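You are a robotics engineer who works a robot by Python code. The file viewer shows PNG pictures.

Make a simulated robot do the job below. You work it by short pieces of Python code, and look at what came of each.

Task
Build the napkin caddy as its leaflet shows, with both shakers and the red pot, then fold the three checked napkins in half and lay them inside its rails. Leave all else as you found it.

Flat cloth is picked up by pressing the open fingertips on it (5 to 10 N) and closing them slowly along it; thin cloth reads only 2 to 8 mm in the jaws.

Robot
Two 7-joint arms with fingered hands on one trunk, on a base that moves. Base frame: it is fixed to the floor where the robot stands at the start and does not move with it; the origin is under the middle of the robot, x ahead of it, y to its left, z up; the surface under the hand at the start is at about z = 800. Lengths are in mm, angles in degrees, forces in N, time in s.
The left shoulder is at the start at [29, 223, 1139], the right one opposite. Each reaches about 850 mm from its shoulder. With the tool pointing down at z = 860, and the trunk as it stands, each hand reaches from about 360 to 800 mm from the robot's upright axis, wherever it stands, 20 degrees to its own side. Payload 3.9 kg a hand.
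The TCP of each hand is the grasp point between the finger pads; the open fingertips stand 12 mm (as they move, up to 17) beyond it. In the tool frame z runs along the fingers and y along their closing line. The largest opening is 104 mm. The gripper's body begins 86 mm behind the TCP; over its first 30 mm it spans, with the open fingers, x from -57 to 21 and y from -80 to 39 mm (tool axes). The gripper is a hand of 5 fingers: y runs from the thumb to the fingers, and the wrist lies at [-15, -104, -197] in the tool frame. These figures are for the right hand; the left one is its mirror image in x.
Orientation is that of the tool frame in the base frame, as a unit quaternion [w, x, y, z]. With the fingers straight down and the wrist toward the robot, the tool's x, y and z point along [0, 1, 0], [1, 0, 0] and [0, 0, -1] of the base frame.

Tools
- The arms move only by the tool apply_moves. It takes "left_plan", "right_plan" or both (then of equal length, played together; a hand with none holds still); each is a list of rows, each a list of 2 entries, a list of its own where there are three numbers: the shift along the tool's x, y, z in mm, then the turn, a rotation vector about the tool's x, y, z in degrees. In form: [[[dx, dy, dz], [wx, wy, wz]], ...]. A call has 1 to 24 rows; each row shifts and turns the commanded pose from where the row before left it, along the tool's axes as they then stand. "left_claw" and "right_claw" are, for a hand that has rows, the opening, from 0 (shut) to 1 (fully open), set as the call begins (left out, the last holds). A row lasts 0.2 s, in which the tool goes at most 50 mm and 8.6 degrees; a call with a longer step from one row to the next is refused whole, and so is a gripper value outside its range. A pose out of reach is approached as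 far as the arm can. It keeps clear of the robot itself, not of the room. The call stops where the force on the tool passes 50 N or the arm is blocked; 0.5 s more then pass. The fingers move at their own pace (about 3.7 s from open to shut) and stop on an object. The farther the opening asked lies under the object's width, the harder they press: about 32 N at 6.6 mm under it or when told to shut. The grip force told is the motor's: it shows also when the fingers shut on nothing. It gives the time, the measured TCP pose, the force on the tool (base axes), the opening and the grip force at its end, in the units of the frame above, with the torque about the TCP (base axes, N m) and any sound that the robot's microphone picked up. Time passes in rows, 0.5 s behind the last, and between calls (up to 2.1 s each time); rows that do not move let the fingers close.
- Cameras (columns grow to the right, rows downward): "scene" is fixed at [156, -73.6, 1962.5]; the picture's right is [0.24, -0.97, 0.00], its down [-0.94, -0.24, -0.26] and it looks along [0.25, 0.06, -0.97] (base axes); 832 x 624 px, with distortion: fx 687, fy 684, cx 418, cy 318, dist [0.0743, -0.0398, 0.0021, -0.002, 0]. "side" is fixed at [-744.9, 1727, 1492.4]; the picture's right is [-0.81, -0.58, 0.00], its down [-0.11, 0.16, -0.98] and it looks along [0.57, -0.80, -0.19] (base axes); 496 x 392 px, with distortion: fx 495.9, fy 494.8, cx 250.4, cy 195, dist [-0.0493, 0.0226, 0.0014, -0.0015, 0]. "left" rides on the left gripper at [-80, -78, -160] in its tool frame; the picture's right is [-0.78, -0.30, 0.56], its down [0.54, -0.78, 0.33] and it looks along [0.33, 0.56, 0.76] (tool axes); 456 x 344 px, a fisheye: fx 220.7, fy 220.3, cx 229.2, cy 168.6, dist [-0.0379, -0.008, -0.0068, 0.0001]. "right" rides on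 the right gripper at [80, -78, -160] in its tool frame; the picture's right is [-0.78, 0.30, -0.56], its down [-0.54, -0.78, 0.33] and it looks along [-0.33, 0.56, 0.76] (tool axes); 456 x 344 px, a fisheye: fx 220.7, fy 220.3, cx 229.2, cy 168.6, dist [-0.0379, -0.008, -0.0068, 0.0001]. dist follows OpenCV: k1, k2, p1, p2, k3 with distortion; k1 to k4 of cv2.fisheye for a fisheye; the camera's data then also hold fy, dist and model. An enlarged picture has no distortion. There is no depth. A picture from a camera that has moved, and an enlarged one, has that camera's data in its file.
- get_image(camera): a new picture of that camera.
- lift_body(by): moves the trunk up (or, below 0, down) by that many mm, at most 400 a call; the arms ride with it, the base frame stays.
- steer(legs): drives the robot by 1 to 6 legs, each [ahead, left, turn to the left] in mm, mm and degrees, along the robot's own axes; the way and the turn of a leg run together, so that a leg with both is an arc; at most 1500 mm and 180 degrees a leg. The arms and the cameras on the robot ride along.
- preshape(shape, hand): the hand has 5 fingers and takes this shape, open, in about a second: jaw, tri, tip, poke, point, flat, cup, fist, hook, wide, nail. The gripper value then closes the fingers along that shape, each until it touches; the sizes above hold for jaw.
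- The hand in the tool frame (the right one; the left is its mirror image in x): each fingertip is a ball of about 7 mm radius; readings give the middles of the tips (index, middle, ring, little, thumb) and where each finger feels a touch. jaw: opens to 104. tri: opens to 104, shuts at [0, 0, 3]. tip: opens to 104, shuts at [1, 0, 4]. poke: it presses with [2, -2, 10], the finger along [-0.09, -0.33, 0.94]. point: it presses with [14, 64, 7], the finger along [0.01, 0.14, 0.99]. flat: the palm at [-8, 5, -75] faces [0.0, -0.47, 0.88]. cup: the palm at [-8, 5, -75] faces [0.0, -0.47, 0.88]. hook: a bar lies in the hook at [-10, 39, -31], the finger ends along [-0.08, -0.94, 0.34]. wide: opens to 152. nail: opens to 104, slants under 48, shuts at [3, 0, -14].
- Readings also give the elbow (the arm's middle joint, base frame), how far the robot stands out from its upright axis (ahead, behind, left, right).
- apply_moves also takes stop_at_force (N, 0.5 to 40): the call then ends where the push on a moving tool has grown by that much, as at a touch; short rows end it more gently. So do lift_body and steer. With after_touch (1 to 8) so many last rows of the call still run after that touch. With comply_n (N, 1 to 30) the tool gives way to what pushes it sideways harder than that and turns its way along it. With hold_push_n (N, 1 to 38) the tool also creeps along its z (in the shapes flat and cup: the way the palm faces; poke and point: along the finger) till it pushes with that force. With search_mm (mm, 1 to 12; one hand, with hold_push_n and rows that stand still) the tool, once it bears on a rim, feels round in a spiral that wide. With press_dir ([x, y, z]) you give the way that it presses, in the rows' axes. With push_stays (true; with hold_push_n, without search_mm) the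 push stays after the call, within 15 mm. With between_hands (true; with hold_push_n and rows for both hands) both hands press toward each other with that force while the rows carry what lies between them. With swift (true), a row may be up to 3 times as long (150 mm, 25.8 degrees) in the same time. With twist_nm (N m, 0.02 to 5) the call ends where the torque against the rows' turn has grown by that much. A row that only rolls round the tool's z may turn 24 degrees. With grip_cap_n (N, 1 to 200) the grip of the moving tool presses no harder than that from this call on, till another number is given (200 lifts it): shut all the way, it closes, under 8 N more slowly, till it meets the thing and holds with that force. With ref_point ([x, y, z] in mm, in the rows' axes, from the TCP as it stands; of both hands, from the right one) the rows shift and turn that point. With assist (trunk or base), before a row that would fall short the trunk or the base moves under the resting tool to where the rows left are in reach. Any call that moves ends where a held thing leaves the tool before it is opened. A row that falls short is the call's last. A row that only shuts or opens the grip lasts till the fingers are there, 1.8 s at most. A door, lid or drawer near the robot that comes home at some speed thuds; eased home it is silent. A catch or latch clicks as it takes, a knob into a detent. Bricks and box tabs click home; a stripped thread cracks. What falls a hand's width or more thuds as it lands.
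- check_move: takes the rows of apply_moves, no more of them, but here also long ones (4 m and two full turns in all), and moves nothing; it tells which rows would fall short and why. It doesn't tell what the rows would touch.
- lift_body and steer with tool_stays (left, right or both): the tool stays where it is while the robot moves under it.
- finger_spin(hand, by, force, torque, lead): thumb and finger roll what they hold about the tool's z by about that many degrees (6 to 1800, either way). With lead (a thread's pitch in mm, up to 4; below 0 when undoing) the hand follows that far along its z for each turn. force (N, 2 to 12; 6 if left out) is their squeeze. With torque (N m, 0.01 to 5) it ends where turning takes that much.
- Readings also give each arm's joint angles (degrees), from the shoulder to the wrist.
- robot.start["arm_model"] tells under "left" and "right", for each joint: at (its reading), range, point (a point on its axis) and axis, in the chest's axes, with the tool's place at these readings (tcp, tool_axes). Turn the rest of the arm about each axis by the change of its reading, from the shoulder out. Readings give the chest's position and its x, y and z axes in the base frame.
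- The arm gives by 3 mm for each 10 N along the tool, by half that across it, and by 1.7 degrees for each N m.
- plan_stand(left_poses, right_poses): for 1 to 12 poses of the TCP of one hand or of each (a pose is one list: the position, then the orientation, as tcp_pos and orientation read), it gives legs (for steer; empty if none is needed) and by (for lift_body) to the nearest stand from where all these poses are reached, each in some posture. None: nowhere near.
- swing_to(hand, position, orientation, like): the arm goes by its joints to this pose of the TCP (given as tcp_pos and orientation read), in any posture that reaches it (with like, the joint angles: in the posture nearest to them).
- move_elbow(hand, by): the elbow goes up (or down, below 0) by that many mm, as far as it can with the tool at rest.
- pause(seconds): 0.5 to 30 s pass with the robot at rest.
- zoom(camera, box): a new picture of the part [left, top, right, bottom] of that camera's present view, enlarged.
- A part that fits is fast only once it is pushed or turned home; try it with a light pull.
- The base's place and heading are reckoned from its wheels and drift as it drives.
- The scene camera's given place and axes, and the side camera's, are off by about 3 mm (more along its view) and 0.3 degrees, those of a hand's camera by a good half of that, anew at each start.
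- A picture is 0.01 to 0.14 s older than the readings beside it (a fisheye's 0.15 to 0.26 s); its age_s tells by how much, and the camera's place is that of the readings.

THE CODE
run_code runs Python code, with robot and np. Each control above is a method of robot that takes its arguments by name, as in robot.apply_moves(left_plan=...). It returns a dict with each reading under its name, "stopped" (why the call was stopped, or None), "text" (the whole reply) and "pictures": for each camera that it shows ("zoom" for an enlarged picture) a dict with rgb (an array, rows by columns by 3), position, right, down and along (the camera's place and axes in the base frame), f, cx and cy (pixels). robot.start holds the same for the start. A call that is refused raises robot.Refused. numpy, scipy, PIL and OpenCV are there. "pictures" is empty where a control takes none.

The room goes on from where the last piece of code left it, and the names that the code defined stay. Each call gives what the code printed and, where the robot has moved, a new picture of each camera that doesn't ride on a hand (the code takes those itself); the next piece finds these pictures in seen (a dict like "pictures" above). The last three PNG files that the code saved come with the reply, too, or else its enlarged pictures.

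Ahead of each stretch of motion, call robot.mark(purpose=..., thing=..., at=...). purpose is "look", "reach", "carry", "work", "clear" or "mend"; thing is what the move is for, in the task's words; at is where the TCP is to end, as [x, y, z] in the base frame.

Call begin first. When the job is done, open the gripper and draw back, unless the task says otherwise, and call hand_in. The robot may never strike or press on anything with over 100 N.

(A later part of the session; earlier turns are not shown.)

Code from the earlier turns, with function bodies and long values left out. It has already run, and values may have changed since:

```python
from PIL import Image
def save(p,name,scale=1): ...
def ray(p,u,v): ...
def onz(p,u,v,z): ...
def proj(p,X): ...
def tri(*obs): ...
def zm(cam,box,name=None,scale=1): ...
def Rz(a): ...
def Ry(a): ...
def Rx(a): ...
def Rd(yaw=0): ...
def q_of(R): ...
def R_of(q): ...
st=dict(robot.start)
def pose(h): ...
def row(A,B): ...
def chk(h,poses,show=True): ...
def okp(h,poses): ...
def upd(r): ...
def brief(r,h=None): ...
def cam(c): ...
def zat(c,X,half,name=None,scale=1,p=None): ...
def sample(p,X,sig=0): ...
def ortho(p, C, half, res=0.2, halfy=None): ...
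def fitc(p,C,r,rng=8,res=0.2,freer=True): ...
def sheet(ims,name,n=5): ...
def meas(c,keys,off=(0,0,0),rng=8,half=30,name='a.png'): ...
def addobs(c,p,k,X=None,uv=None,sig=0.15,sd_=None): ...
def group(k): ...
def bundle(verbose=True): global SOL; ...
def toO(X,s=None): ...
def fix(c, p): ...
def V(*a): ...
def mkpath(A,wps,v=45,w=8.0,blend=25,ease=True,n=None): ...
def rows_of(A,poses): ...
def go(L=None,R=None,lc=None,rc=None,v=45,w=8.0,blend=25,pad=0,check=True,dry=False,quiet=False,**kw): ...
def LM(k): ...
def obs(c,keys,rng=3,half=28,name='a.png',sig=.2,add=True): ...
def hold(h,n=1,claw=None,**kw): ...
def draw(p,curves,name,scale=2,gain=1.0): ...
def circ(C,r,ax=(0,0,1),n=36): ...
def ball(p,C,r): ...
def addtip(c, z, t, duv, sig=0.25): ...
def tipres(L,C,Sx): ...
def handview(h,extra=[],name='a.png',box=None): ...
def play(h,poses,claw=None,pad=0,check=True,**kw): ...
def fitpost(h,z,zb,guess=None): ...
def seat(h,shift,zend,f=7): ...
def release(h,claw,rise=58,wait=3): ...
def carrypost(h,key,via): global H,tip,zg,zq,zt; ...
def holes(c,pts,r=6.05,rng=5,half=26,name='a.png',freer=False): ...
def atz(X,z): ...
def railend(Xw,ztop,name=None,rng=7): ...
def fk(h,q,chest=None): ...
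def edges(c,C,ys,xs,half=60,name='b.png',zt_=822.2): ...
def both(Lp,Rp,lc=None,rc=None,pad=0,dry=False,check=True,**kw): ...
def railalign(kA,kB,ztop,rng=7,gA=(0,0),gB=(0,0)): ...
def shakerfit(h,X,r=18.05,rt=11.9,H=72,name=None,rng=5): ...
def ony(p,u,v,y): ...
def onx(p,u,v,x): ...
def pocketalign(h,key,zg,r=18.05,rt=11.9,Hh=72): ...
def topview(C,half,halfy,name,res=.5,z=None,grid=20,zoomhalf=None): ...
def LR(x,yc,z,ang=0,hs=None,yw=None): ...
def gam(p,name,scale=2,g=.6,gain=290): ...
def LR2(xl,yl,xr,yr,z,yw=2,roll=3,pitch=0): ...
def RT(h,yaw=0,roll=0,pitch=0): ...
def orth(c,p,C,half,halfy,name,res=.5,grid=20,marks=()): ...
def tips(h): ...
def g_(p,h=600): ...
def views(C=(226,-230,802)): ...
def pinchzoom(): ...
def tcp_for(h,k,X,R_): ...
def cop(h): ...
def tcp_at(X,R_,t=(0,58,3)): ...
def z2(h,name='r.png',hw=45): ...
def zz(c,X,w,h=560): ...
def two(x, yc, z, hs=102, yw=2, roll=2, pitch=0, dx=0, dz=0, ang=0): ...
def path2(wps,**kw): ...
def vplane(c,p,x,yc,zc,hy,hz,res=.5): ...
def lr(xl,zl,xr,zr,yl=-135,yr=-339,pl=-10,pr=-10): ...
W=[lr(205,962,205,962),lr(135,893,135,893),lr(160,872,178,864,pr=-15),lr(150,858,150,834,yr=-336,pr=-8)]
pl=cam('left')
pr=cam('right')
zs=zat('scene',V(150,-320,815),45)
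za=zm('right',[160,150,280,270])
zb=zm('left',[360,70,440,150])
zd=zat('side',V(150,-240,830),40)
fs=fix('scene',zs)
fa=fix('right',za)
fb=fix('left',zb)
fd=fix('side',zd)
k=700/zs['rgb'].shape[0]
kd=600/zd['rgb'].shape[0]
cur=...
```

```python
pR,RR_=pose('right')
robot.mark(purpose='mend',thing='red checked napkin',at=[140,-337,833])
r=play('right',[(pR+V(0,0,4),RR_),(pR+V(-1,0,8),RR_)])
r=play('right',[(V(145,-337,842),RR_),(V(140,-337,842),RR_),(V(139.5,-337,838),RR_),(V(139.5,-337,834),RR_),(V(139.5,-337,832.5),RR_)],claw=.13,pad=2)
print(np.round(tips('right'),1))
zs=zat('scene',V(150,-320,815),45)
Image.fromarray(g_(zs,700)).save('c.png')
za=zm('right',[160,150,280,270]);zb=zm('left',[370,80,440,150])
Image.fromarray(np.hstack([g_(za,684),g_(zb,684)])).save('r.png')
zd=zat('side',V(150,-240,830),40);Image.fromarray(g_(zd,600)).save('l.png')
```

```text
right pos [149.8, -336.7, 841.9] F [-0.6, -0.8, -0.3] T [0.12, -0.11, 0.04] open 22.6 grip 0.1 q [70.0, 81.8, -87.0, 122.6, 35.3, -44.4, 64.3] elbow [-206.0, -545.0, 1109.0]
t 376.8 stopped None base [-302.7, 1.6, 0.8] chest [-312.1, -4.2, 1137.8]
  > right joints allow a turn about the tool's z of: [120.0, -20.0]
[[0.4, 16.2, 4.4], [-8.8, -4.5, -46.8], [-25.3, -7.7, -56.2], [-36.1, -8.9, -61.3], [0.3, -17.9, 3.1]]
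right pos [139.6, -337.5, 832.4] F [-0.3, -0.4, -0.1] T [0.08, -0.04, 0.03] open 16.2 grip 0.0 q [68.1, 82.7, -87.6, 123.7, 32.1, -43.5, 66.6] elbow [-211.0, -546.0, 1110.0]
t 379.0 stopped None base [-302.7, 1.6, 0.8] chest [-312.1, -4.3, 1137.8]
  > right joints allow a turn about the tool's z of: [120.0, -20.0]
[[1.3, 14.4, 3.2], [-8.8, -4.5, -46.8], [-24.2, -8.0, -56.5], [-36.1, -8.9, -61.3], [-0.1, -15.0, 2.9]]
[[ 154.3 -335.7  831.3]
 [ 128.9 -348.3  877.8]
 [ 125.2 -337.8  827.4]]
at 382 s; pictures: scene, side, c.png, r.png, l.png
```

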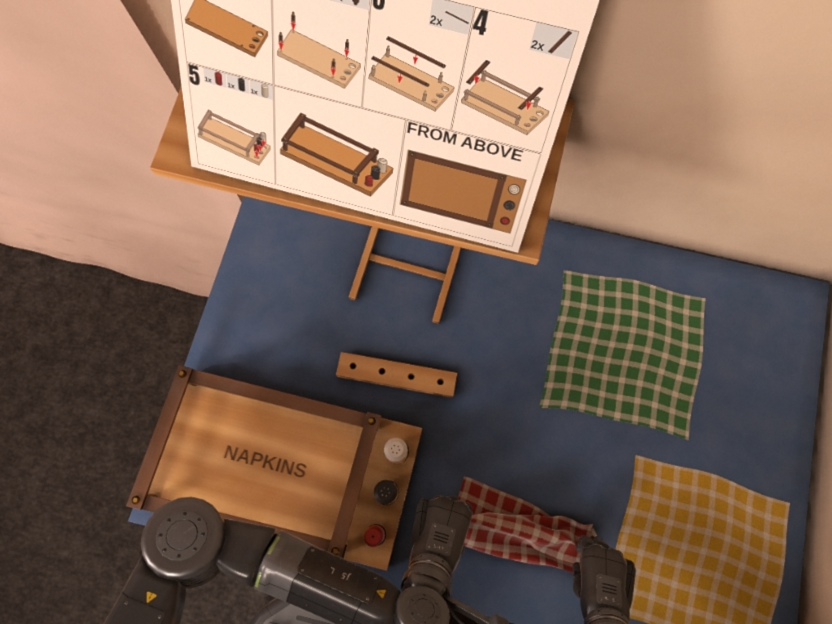

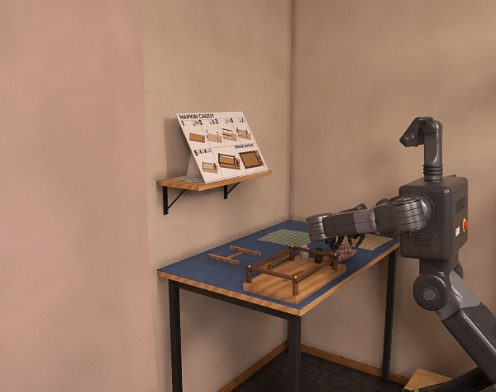

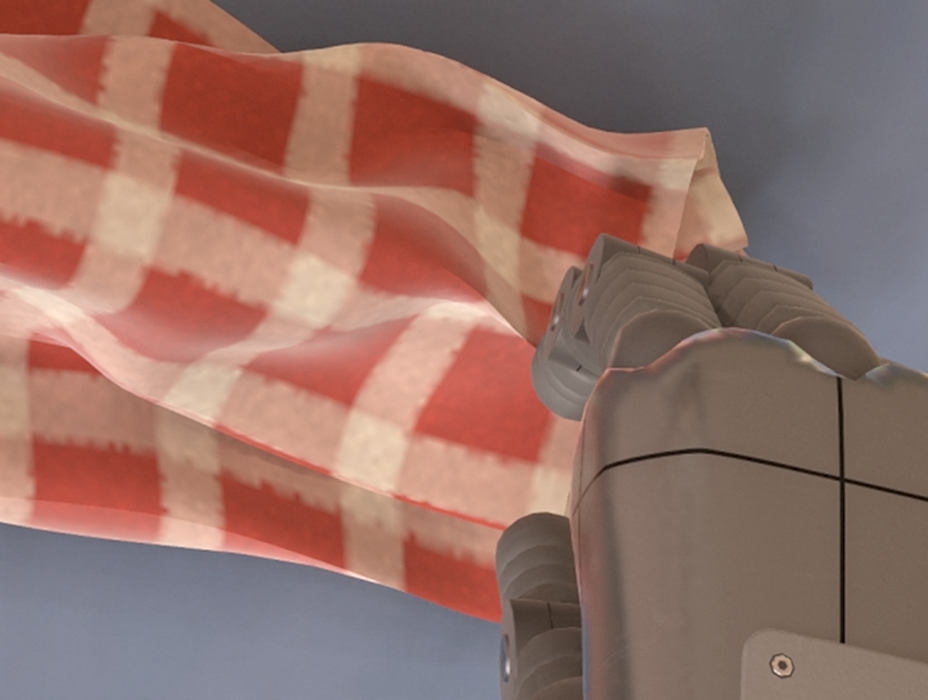

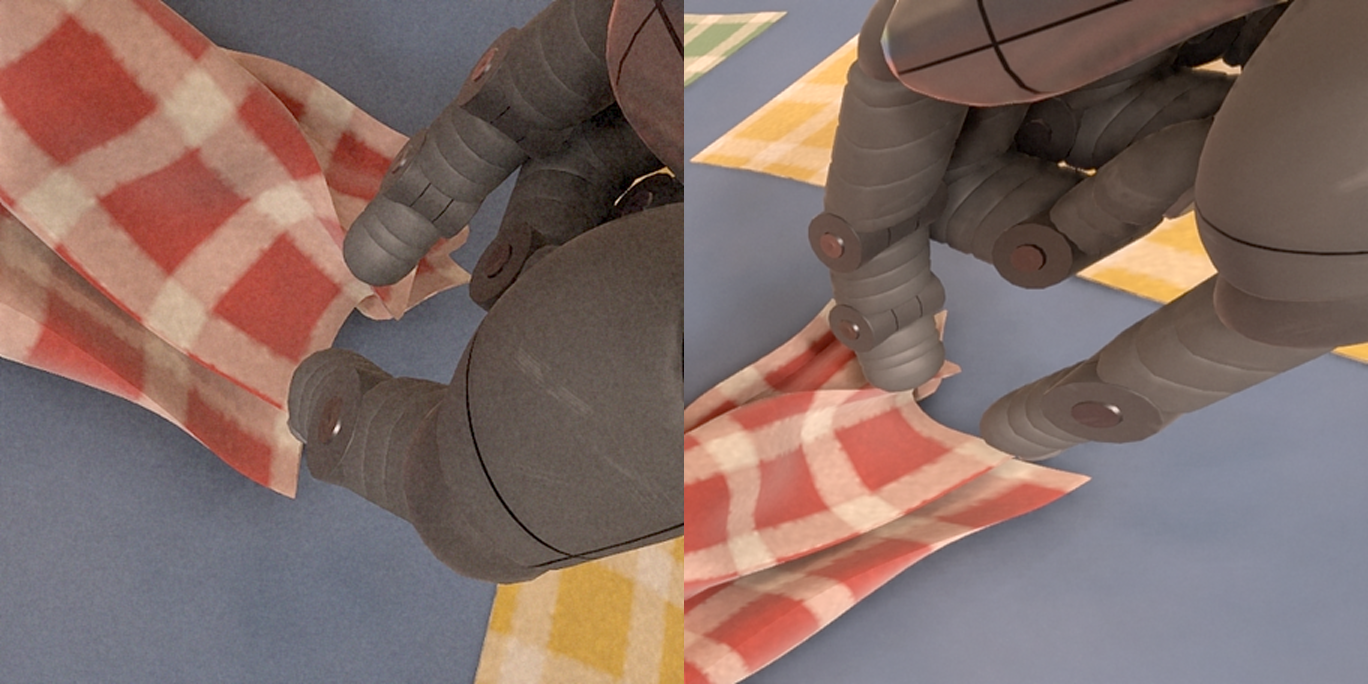

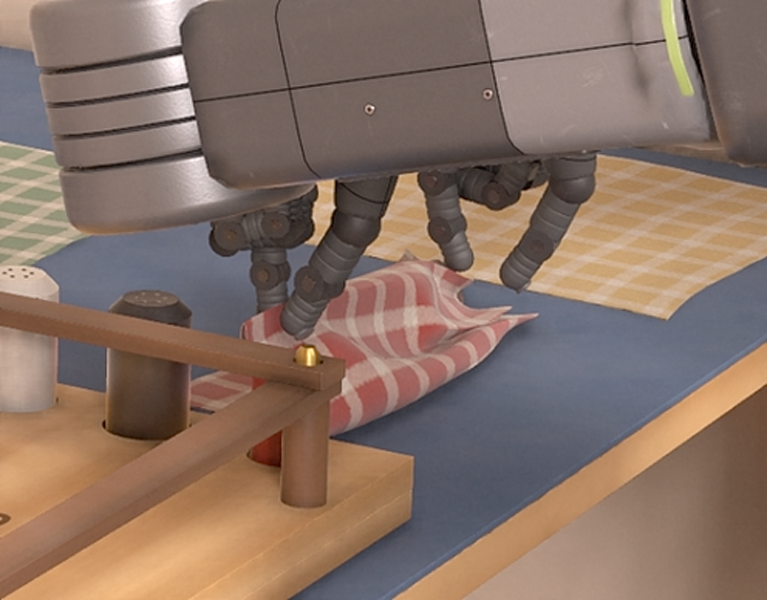

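```python
fs=fix('scene',zs);fa=fix('right',za);fb=fix('left',zb);fd=fix('side',zd)
k=700/zs['rgb'].shape[0];kd=600/zd['rgb'].shape[0]
print('cross5',tri((fa,283/1.5,205/1.5),(fb,128/1.5,425/1.5),(fs,445/k,312/k)))
print('cross5 in',tri((fa,203/1.5,102/1.5),(fs,312/k,290/k)))
print('cross6',tri((fa,177/1.5,310/1.5),(fb,175/1.5,515/1.5),(fs,372/k,450/k)))
print('edge crest',tri((fa,360/1.5,295/1.5),(fb,229/1.5,398/1.5)))
print('edge6',tri((fa,292/1.5,400/1.5),(fb,325/1.5,456/1.5),(fd,511/kd,308/kd)))
print('far corner1',tri((fa,470/1.5,275/1.5),(fs,746/k,247/k),(fb,277/1.5,369/1.5)))
print('far peak',tri((fa,468/1.5,227/1.5),(fs,708/k,128/k),(fb,262/1.5,311/1.5)))
print('cross 3',tri((fa,318/1.5,108/1.5),(fs,510/k,110/k)))
for nm,uv in (('b',(400,195)),('b',(470,255)),('b',(520,335)),('cross4',(497,245))):
    print(nm,onz(fs,uv[0]/k,uv[1]/k,822).round(1))
za2=zm('right',[190,160,260,230]);Image.fromarray(g_(za2,912)).save('r.png')
zd2=zat('side',V(150,-320,825),18);Image.fromarray(g_(zd2,600)).save('l.png')
```

```text
cross5 (array([ 157.3, -319. ,  820.6]), [0.8, 0.2, 1.0])
cross5 in (array([ 155.7, -294.8,  835.5]), [0.0, 0.0])
cross6 (array([ 135. , -313.6,  805.7]), [0.8, 0.8, 0.5])
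edge crest (array([ 155.3, -344.8,  810.4]), [0.8, 0.8])
edge6 (array([ 127.6, -339.4,  810.6]), [1.6, 1.4, 0.6])
far corner1 (array([ 174.5, -369.6,  798.3]), [8.8, 5.0, 11.1])
far peak (array([ 185.9, -365. ,  807. ]), [3.0, 12.6, 12.9])
cross 3 (array([ 189.3, -322.9,  812.5]), [1.0, 1.0])
b [ 172.6 -307.8  822. ]
b [ 166.6 -319.9  822. ]
b [ 157.  -329.4  822. ]
cross4 [ 169.  -323.6  822. ]
at 382 s; pictures: r.png, l.png
```

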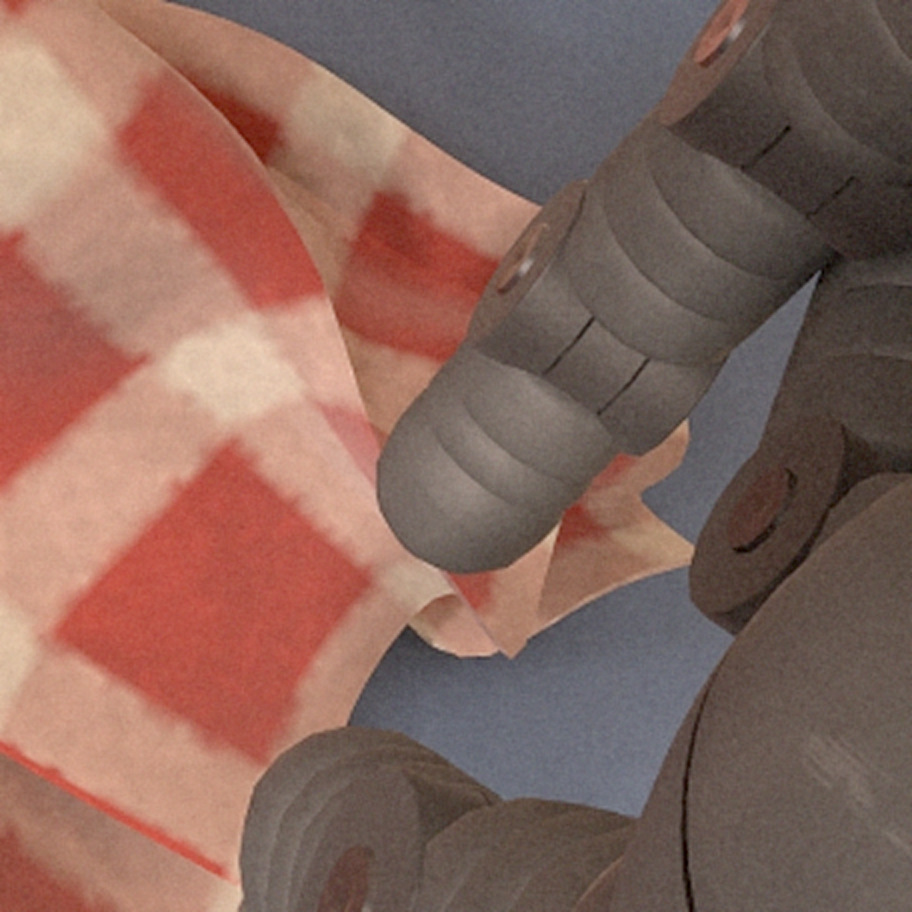

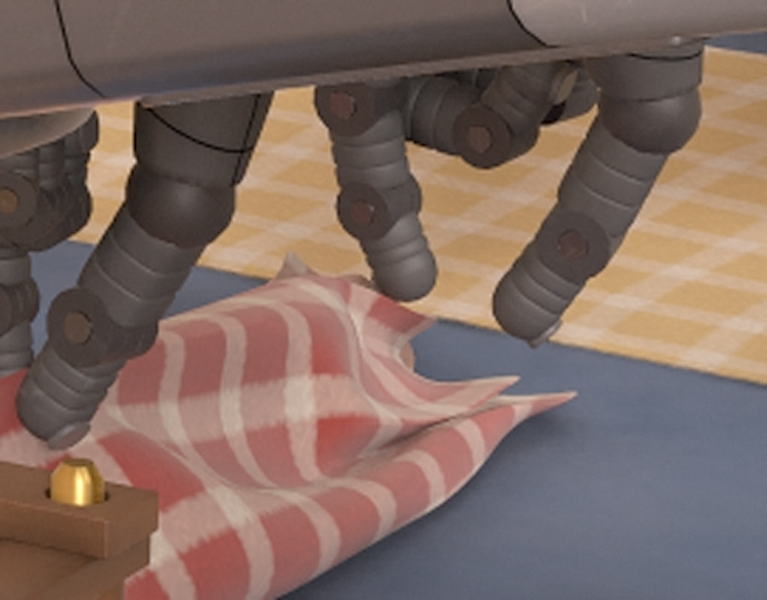

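```python
pR,RR_=pose('right');pL,RL_=pose('left')
RR=RT('right',7,4,-3);RL=RT('left',-7,3,-10)
b=V(160.5,-317,820.5)
print(np.linalg.norm(pL+RL@V(-80,-78,-160)-b-RR@V(80,-78,-160)))
robot.mark(purpose='mend',thing='red checked napkin',at=list(b))
r=go(L=[(pL,RL)],R=[(pR+V(3,1,11),RR_),(atz(b,846),RR),(b,RR)],rc=.22,v=12,blend=5,pad=2)
print(np.round(tips('right'),1))
zs=zat('scene',V(150,-310,815),45)
Image.fromarray(g_(zs,700)).save('c.png')
za=zm('right',[170,160,270,260]);zb=zm('left',[360,80,440,160])
Image.fromarray(np.hstack([g_(za,684),g_(zb,684)])).save('r.png')
zd2=zat('side',V(150,-310,825),18);Image.fromarray(g_(zd2,600)).save('l.png')
```

```text
74.88155644244083
left pos [150.4, -135.4, 858.2] F [0.4, -0.2, 0.1] T [0.03, 0.07, 0.03] open 0.0 grip 8.1 q [78.0, 0.5, -93.2, 98.6, 26.5, -88.3, 93.5] elbow [39.0, 209.0, 1045.0]
right pos [160.3, -316.5, 820.7] F [-0.4, -0.2, -0.1] T [0.05, -0.05, 0.0] open 23.8 grip 0.0 q [73.9, 76.6, -91.3, 116.1, 46.9, -41.2, 53.1] elbow [-178.0, -537.0, 1103.0]
t 383.6 stopped None base [-302.7, 1.6, 0.8] chest [-312.0, -4.1, 1138.2]
  > left joints allow a turn about the tool's z of: [70.0, -80.0]
  > right joints allow a turn about the tool's z of: [130.0, -20.0]
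[[ 176.8 -313.6  817.8]
 [ 155.  -329.5  866.4]
 [ 141.7 -318.6  816.9]]
at 384 s; pictures: scene, side, c.png, r.png, l.png
```

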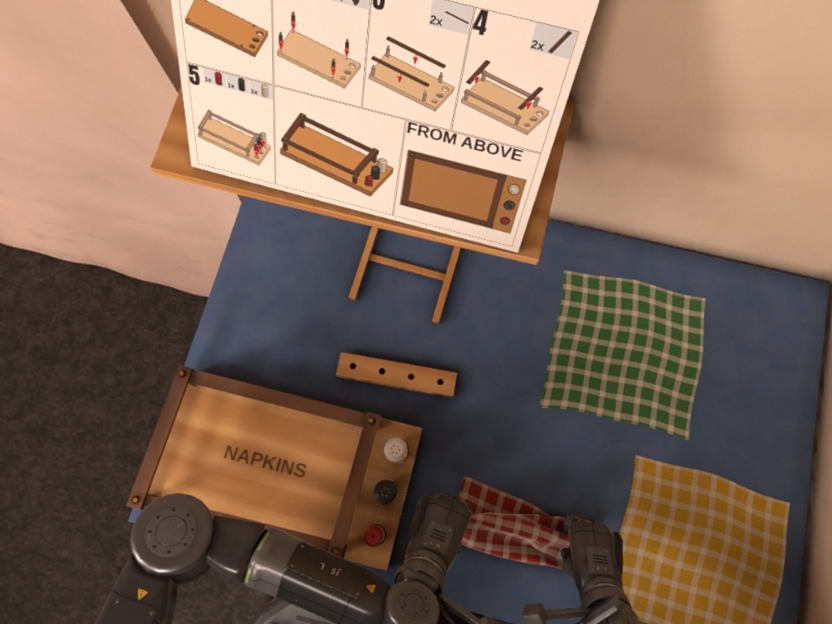

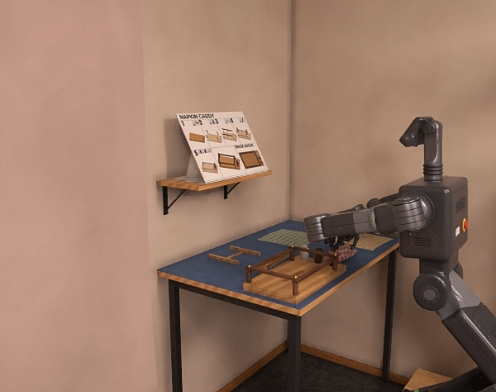

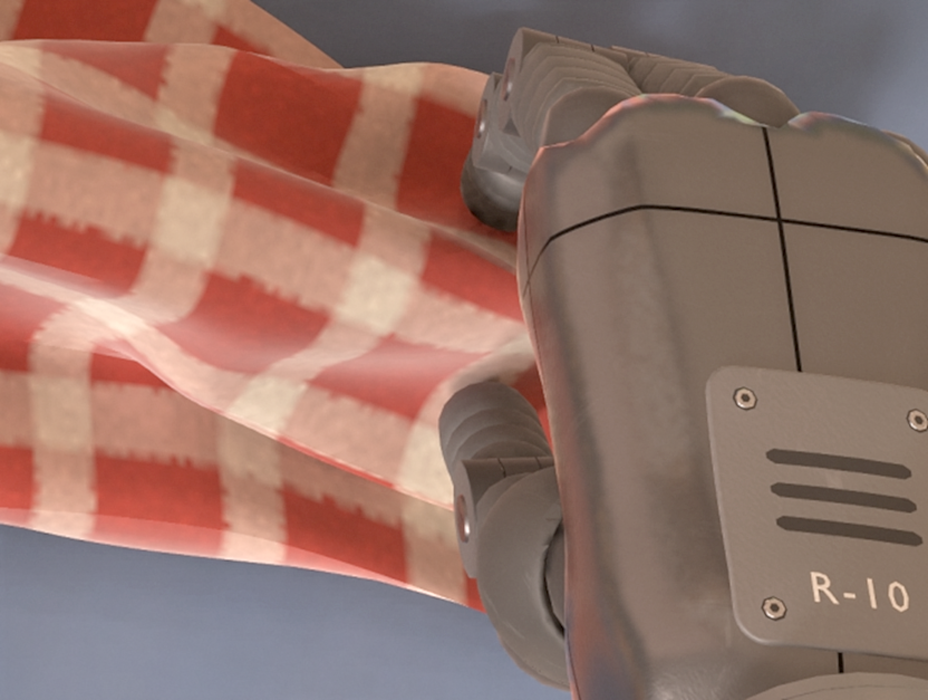

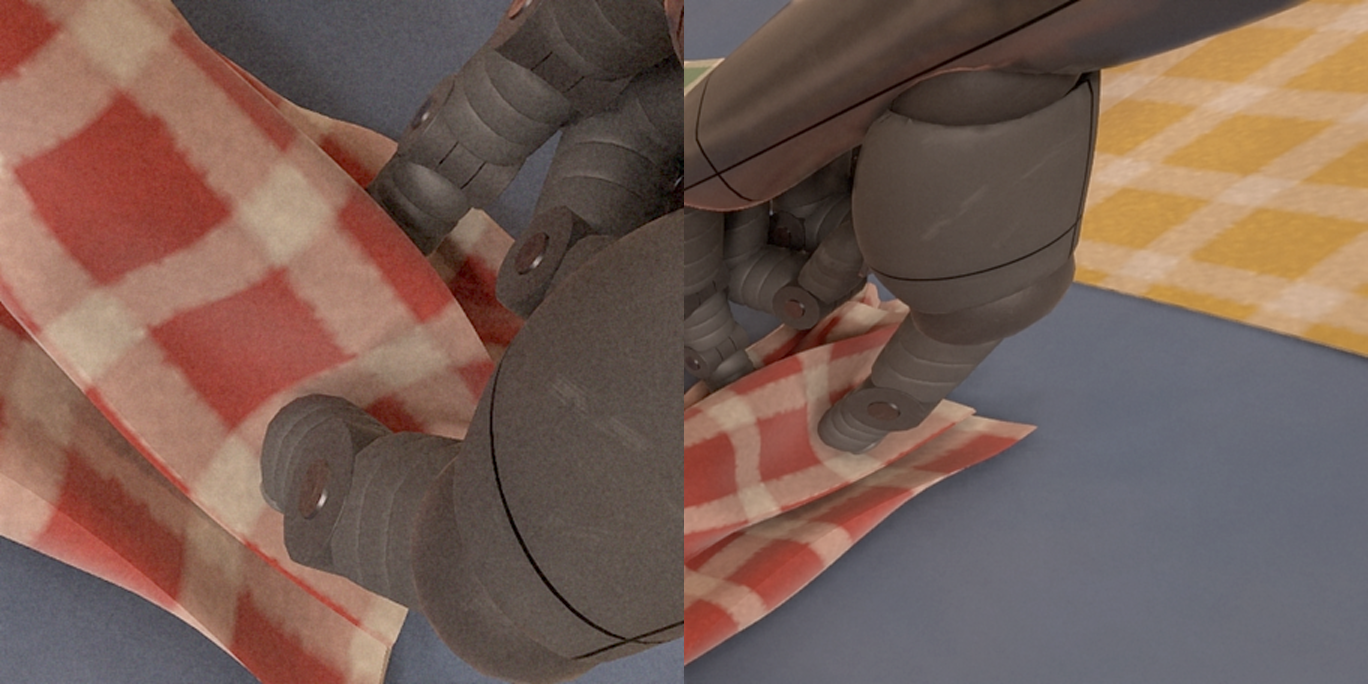

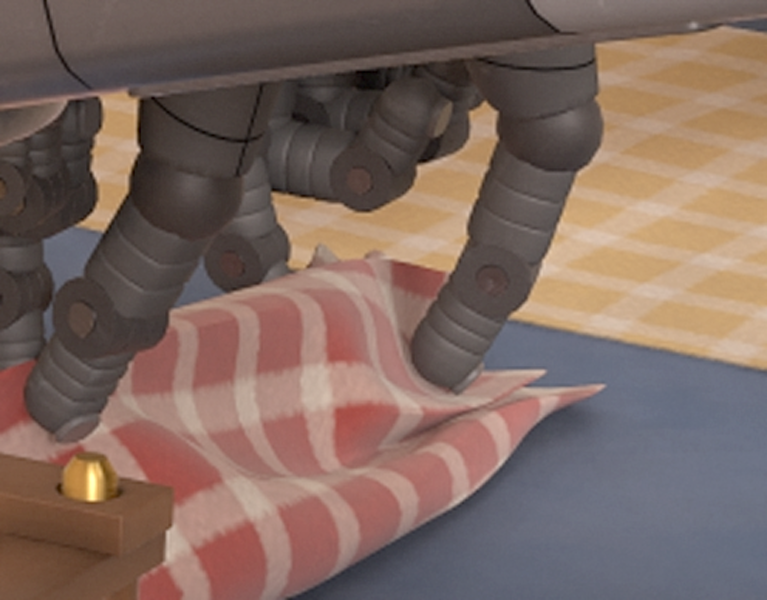

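```python
r=hold('right',5,claw=0,grip_cap_n=8)
robot.mark(purpose='carry',thing='red checked napkin',at=[160,-135,1075])
if st['right_gripper_force']>5:
    r=path2([two(156,-228,880,hs=92,yw=6,roll=3,pitch=-8,dz=10),two(160,-228,1075,hs=93,yw=6,roll=3,pitch=-10)],v=28,pad=3)
pl=cam('left'); pr=cam('right')
Image.fromarray(np.hstack([g_(pl,600),g_(pr,600)])).save('l.png')
zs=zat('side',V(160,-237,990),55); Image.fromarray(g_(zs,700)).save('r.png')
Image.fromarray(np.hstack([vplane('left',pl,158,-228,985,150,110),vplane('right',pr,158,-228,985,150,110)])).save('c.png')
```

```text
right pos [160.1, -316.7, 820.8] F [-0.3, 0.0, 0.4] T [0.05, -0.04, 0.01] open 0.0 grip 8.0 q [73.9, 76.6, -91.3, 116.1, 46.9, -41.2, 53.1] elbow [-178.0, -537.0, 1103.0]
t 386.6 stopped None base [-302.7, 1.6, 0.8] chest [-312.0, -4.1, 1138.2]
  > right joints allow a turn about the tool's z of: [130.0, -20.0]
[[1.1, 5.5, 3.9], [-8.9, -3.6, -58.3], [-24.6, -5.9, -65.0], [-37.5, -6.6, -69.8], [-1.1, -8.5, 4.4]]
left pos [160.6, -134.5, 1074.4] F [0.3, -0.4, 0.2] T [0.04, 0.06, 0.04] open 0.0 grip 7.8 q [100.1, -1.0, -75.2, 96.2, 50.4, -98.6, 83.7] elbow [49.0, 201.0, 1176.0]
right pos [160.0, -320.1, 1074.7] F [-0.6, -0.3, -0.4] T [0.07, -0.11, 0.01] open 0.0 grip 8.0 q [96.2, 79.3, -68.8, 121.3, 75.8, -71.2, 40.3] elbow [-189.0, -542.0, 1146.0]
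t 390.2 stopped None base [-302.7, 1.6, 0.8] chest [-312.0, -4.2, 1138.3]
  > left joints allow a turn about the tool's z of: [160.0, -70.0]
  > right joints allow a turn about the tool's z of: [150.0, -200.0]
at 393 s; pictures: scene, side, l.png, r.png, c.png
```

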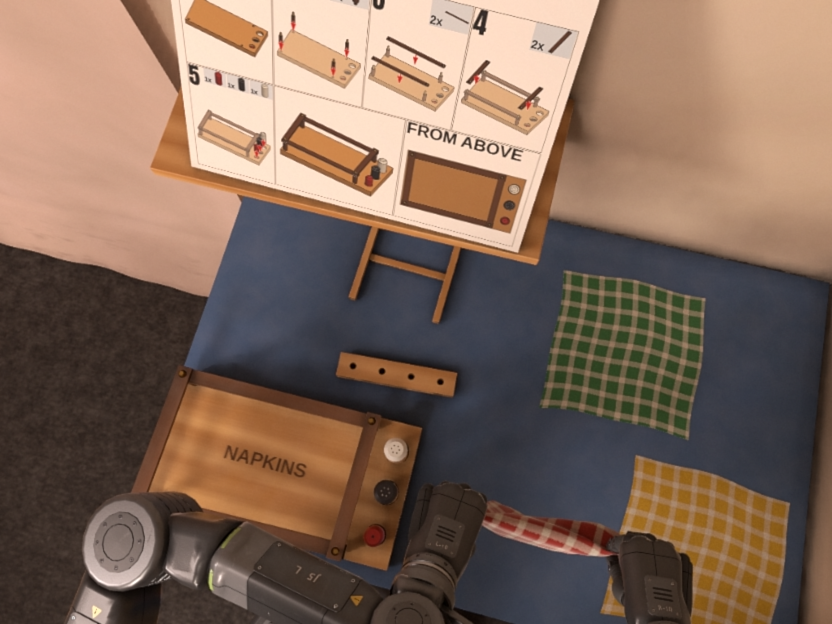

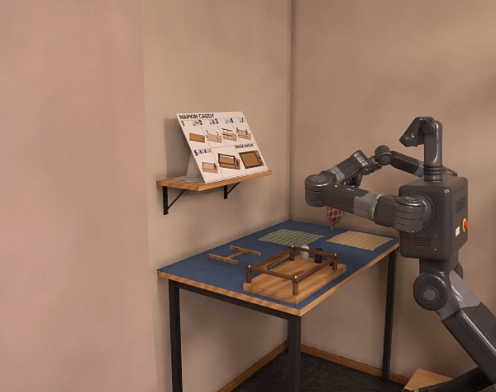

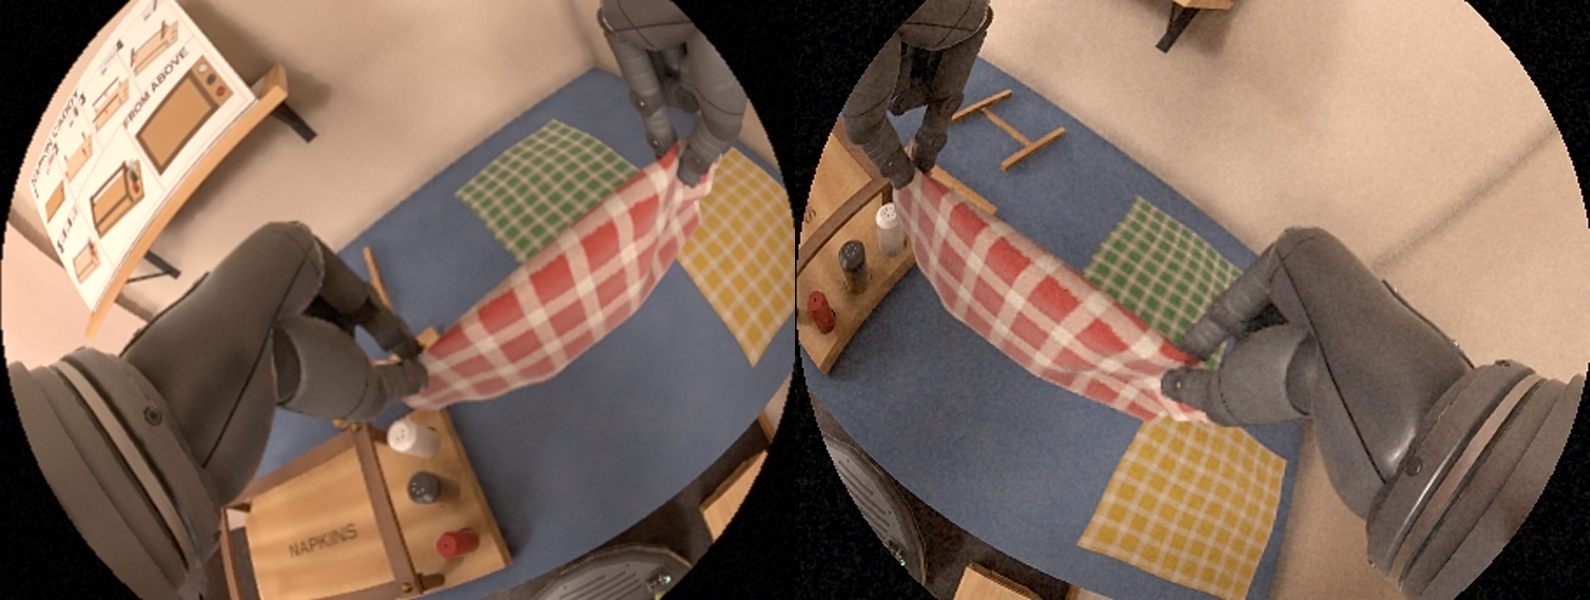

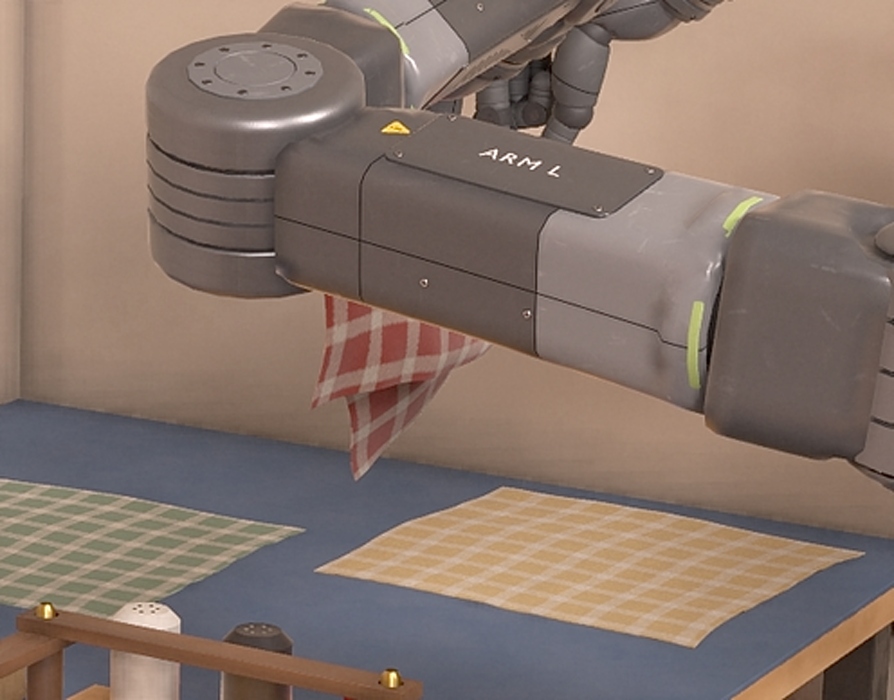

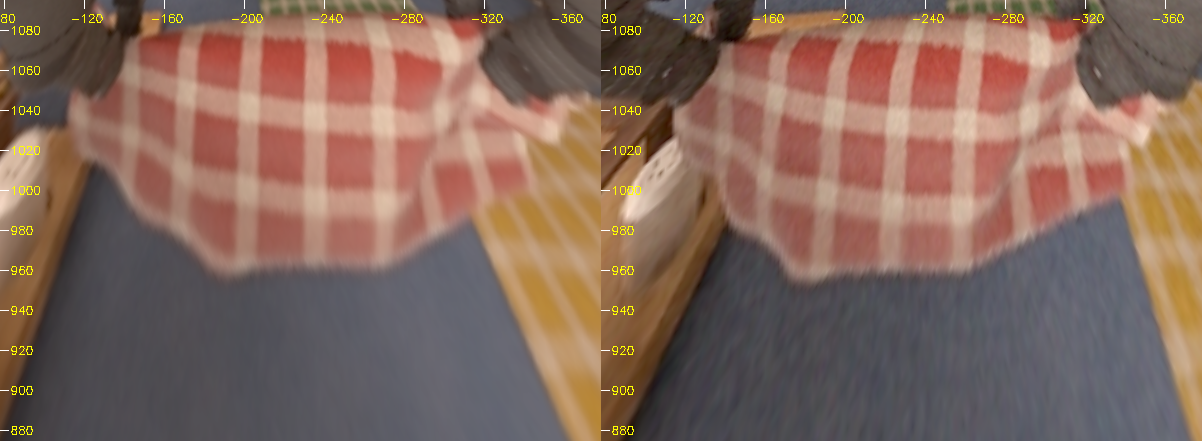

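```python
pl=cam('left'); pr=cam('right')
Image.fromarray(np.hstack([g_(pl,600),g_(pr,600)])).save('l.png')
zs=zat('side',V(160,-237,990),40); z3=zat('scene',V(160,-230,1020),100)
Image.fromarray(np.hstack([g_(zs,560),g_(z3,560)])).save('r.png')
Image.fromarray(np.hstack([vplane('left',pl,158,-228,985,150,110),vplane('right',pr,158,-228,985,150,110)])).save('c.png')
```

```text
at 398 s; pictures: l.png, r.png, c.png
```

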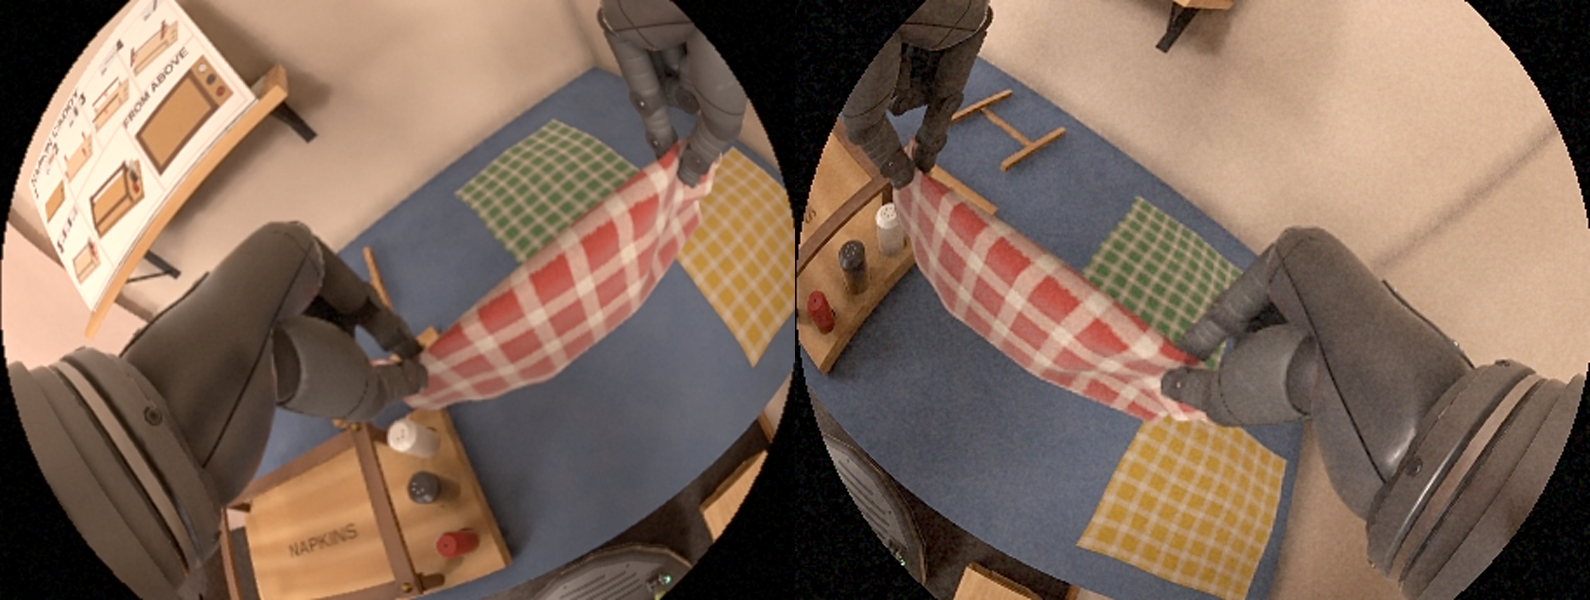

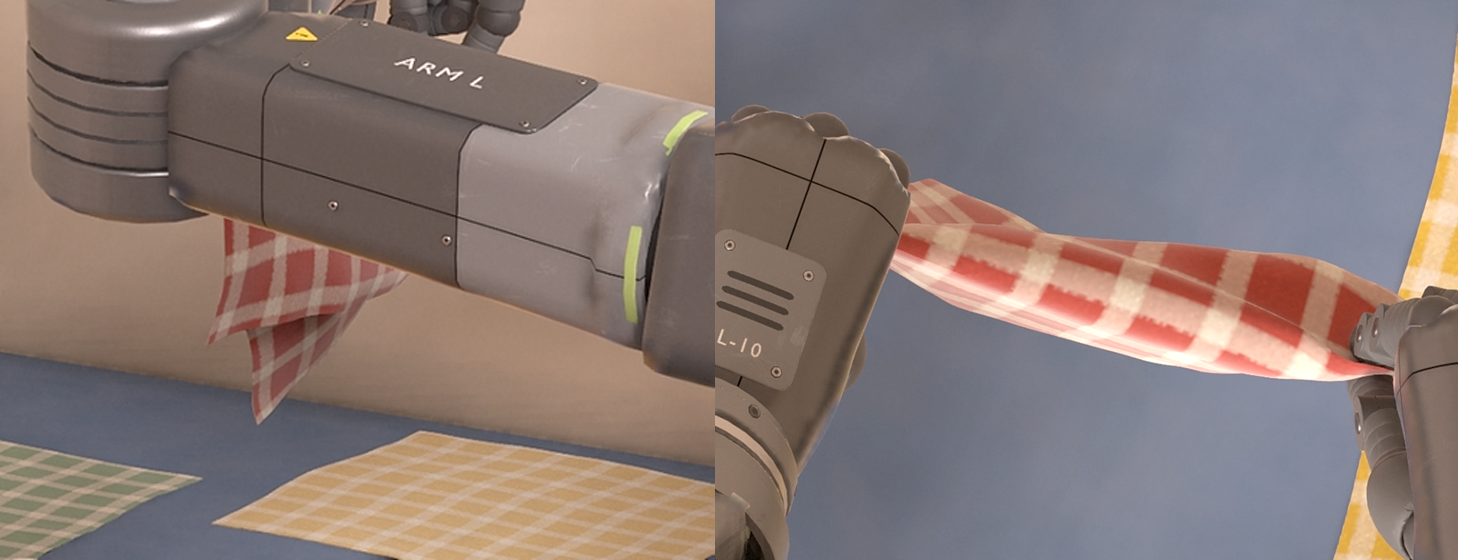

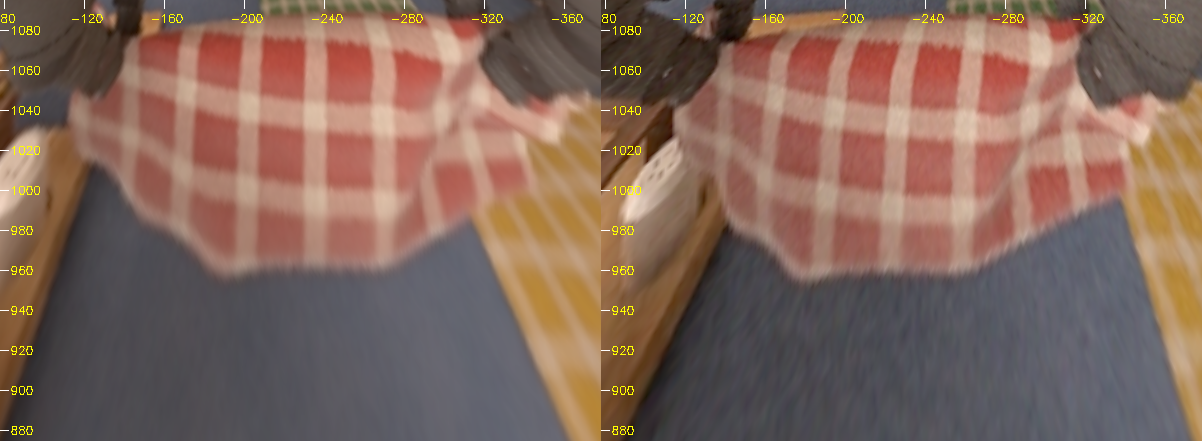

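```python
kw=dict(hs=96,yw=5,roll=2,pitch=-4)
robot.mark(purpose='mend',thing='red checked napkin',at=[135,-132,836])
r=path2([two(275,-228,955,**kw),two(222,-228,895,**kw),two(165,-228,846,**kw),two(135,-228,836,**kw)],v=20,blend=8,pad=2)
pl=cam('left'); pr=cam('right')
Image.fromarray(np.hstack([g_(pl,600),g_(pr,600)])).save('l.png')
topview([190,-235,808],110,150,'c.png',res=.35)
za=zm('right',[190,110,310,230]);zb=zm('left',[320,40,420,140])
Image.fromarray(np.hstack([g_(za,684),g_(zb,684)])).save('r.png')
```

```text
left pos [135.4, -132.0, 835.8] F [0.6, -2.5, 0.4] T [0.04, 0.1, 0.04] open 0.0 grip 8.2 q [78.7, -0.3, -95.2, 97.0, 32.7, -87.8, 95.4] elbow [40.0, 204.0, 1047.0]
right pos [135.7, -324.3, 835.6] F [-0.1, 1.7, -0.2] T [0.1, -0.03, 0.04] open 0.0 grip 7.9 q [69.2, 81.2, -85.7, 123.3, 41.2, -45.7, 57.6] elbow [-203.0, -544.0, 1108.0]
t 403.5 stopped None base [-302.7, 1.6, 0.8] chest [-311.9, -4.2, 1137.8]
  > left joints allow a turn about the tool's z of: [70.0, -70.0]
  > right joints allow a turn about the tool's z of: [120.0, -20.0]
at 404 s; pictures: scene, side, l.png, c.png, r.png
```

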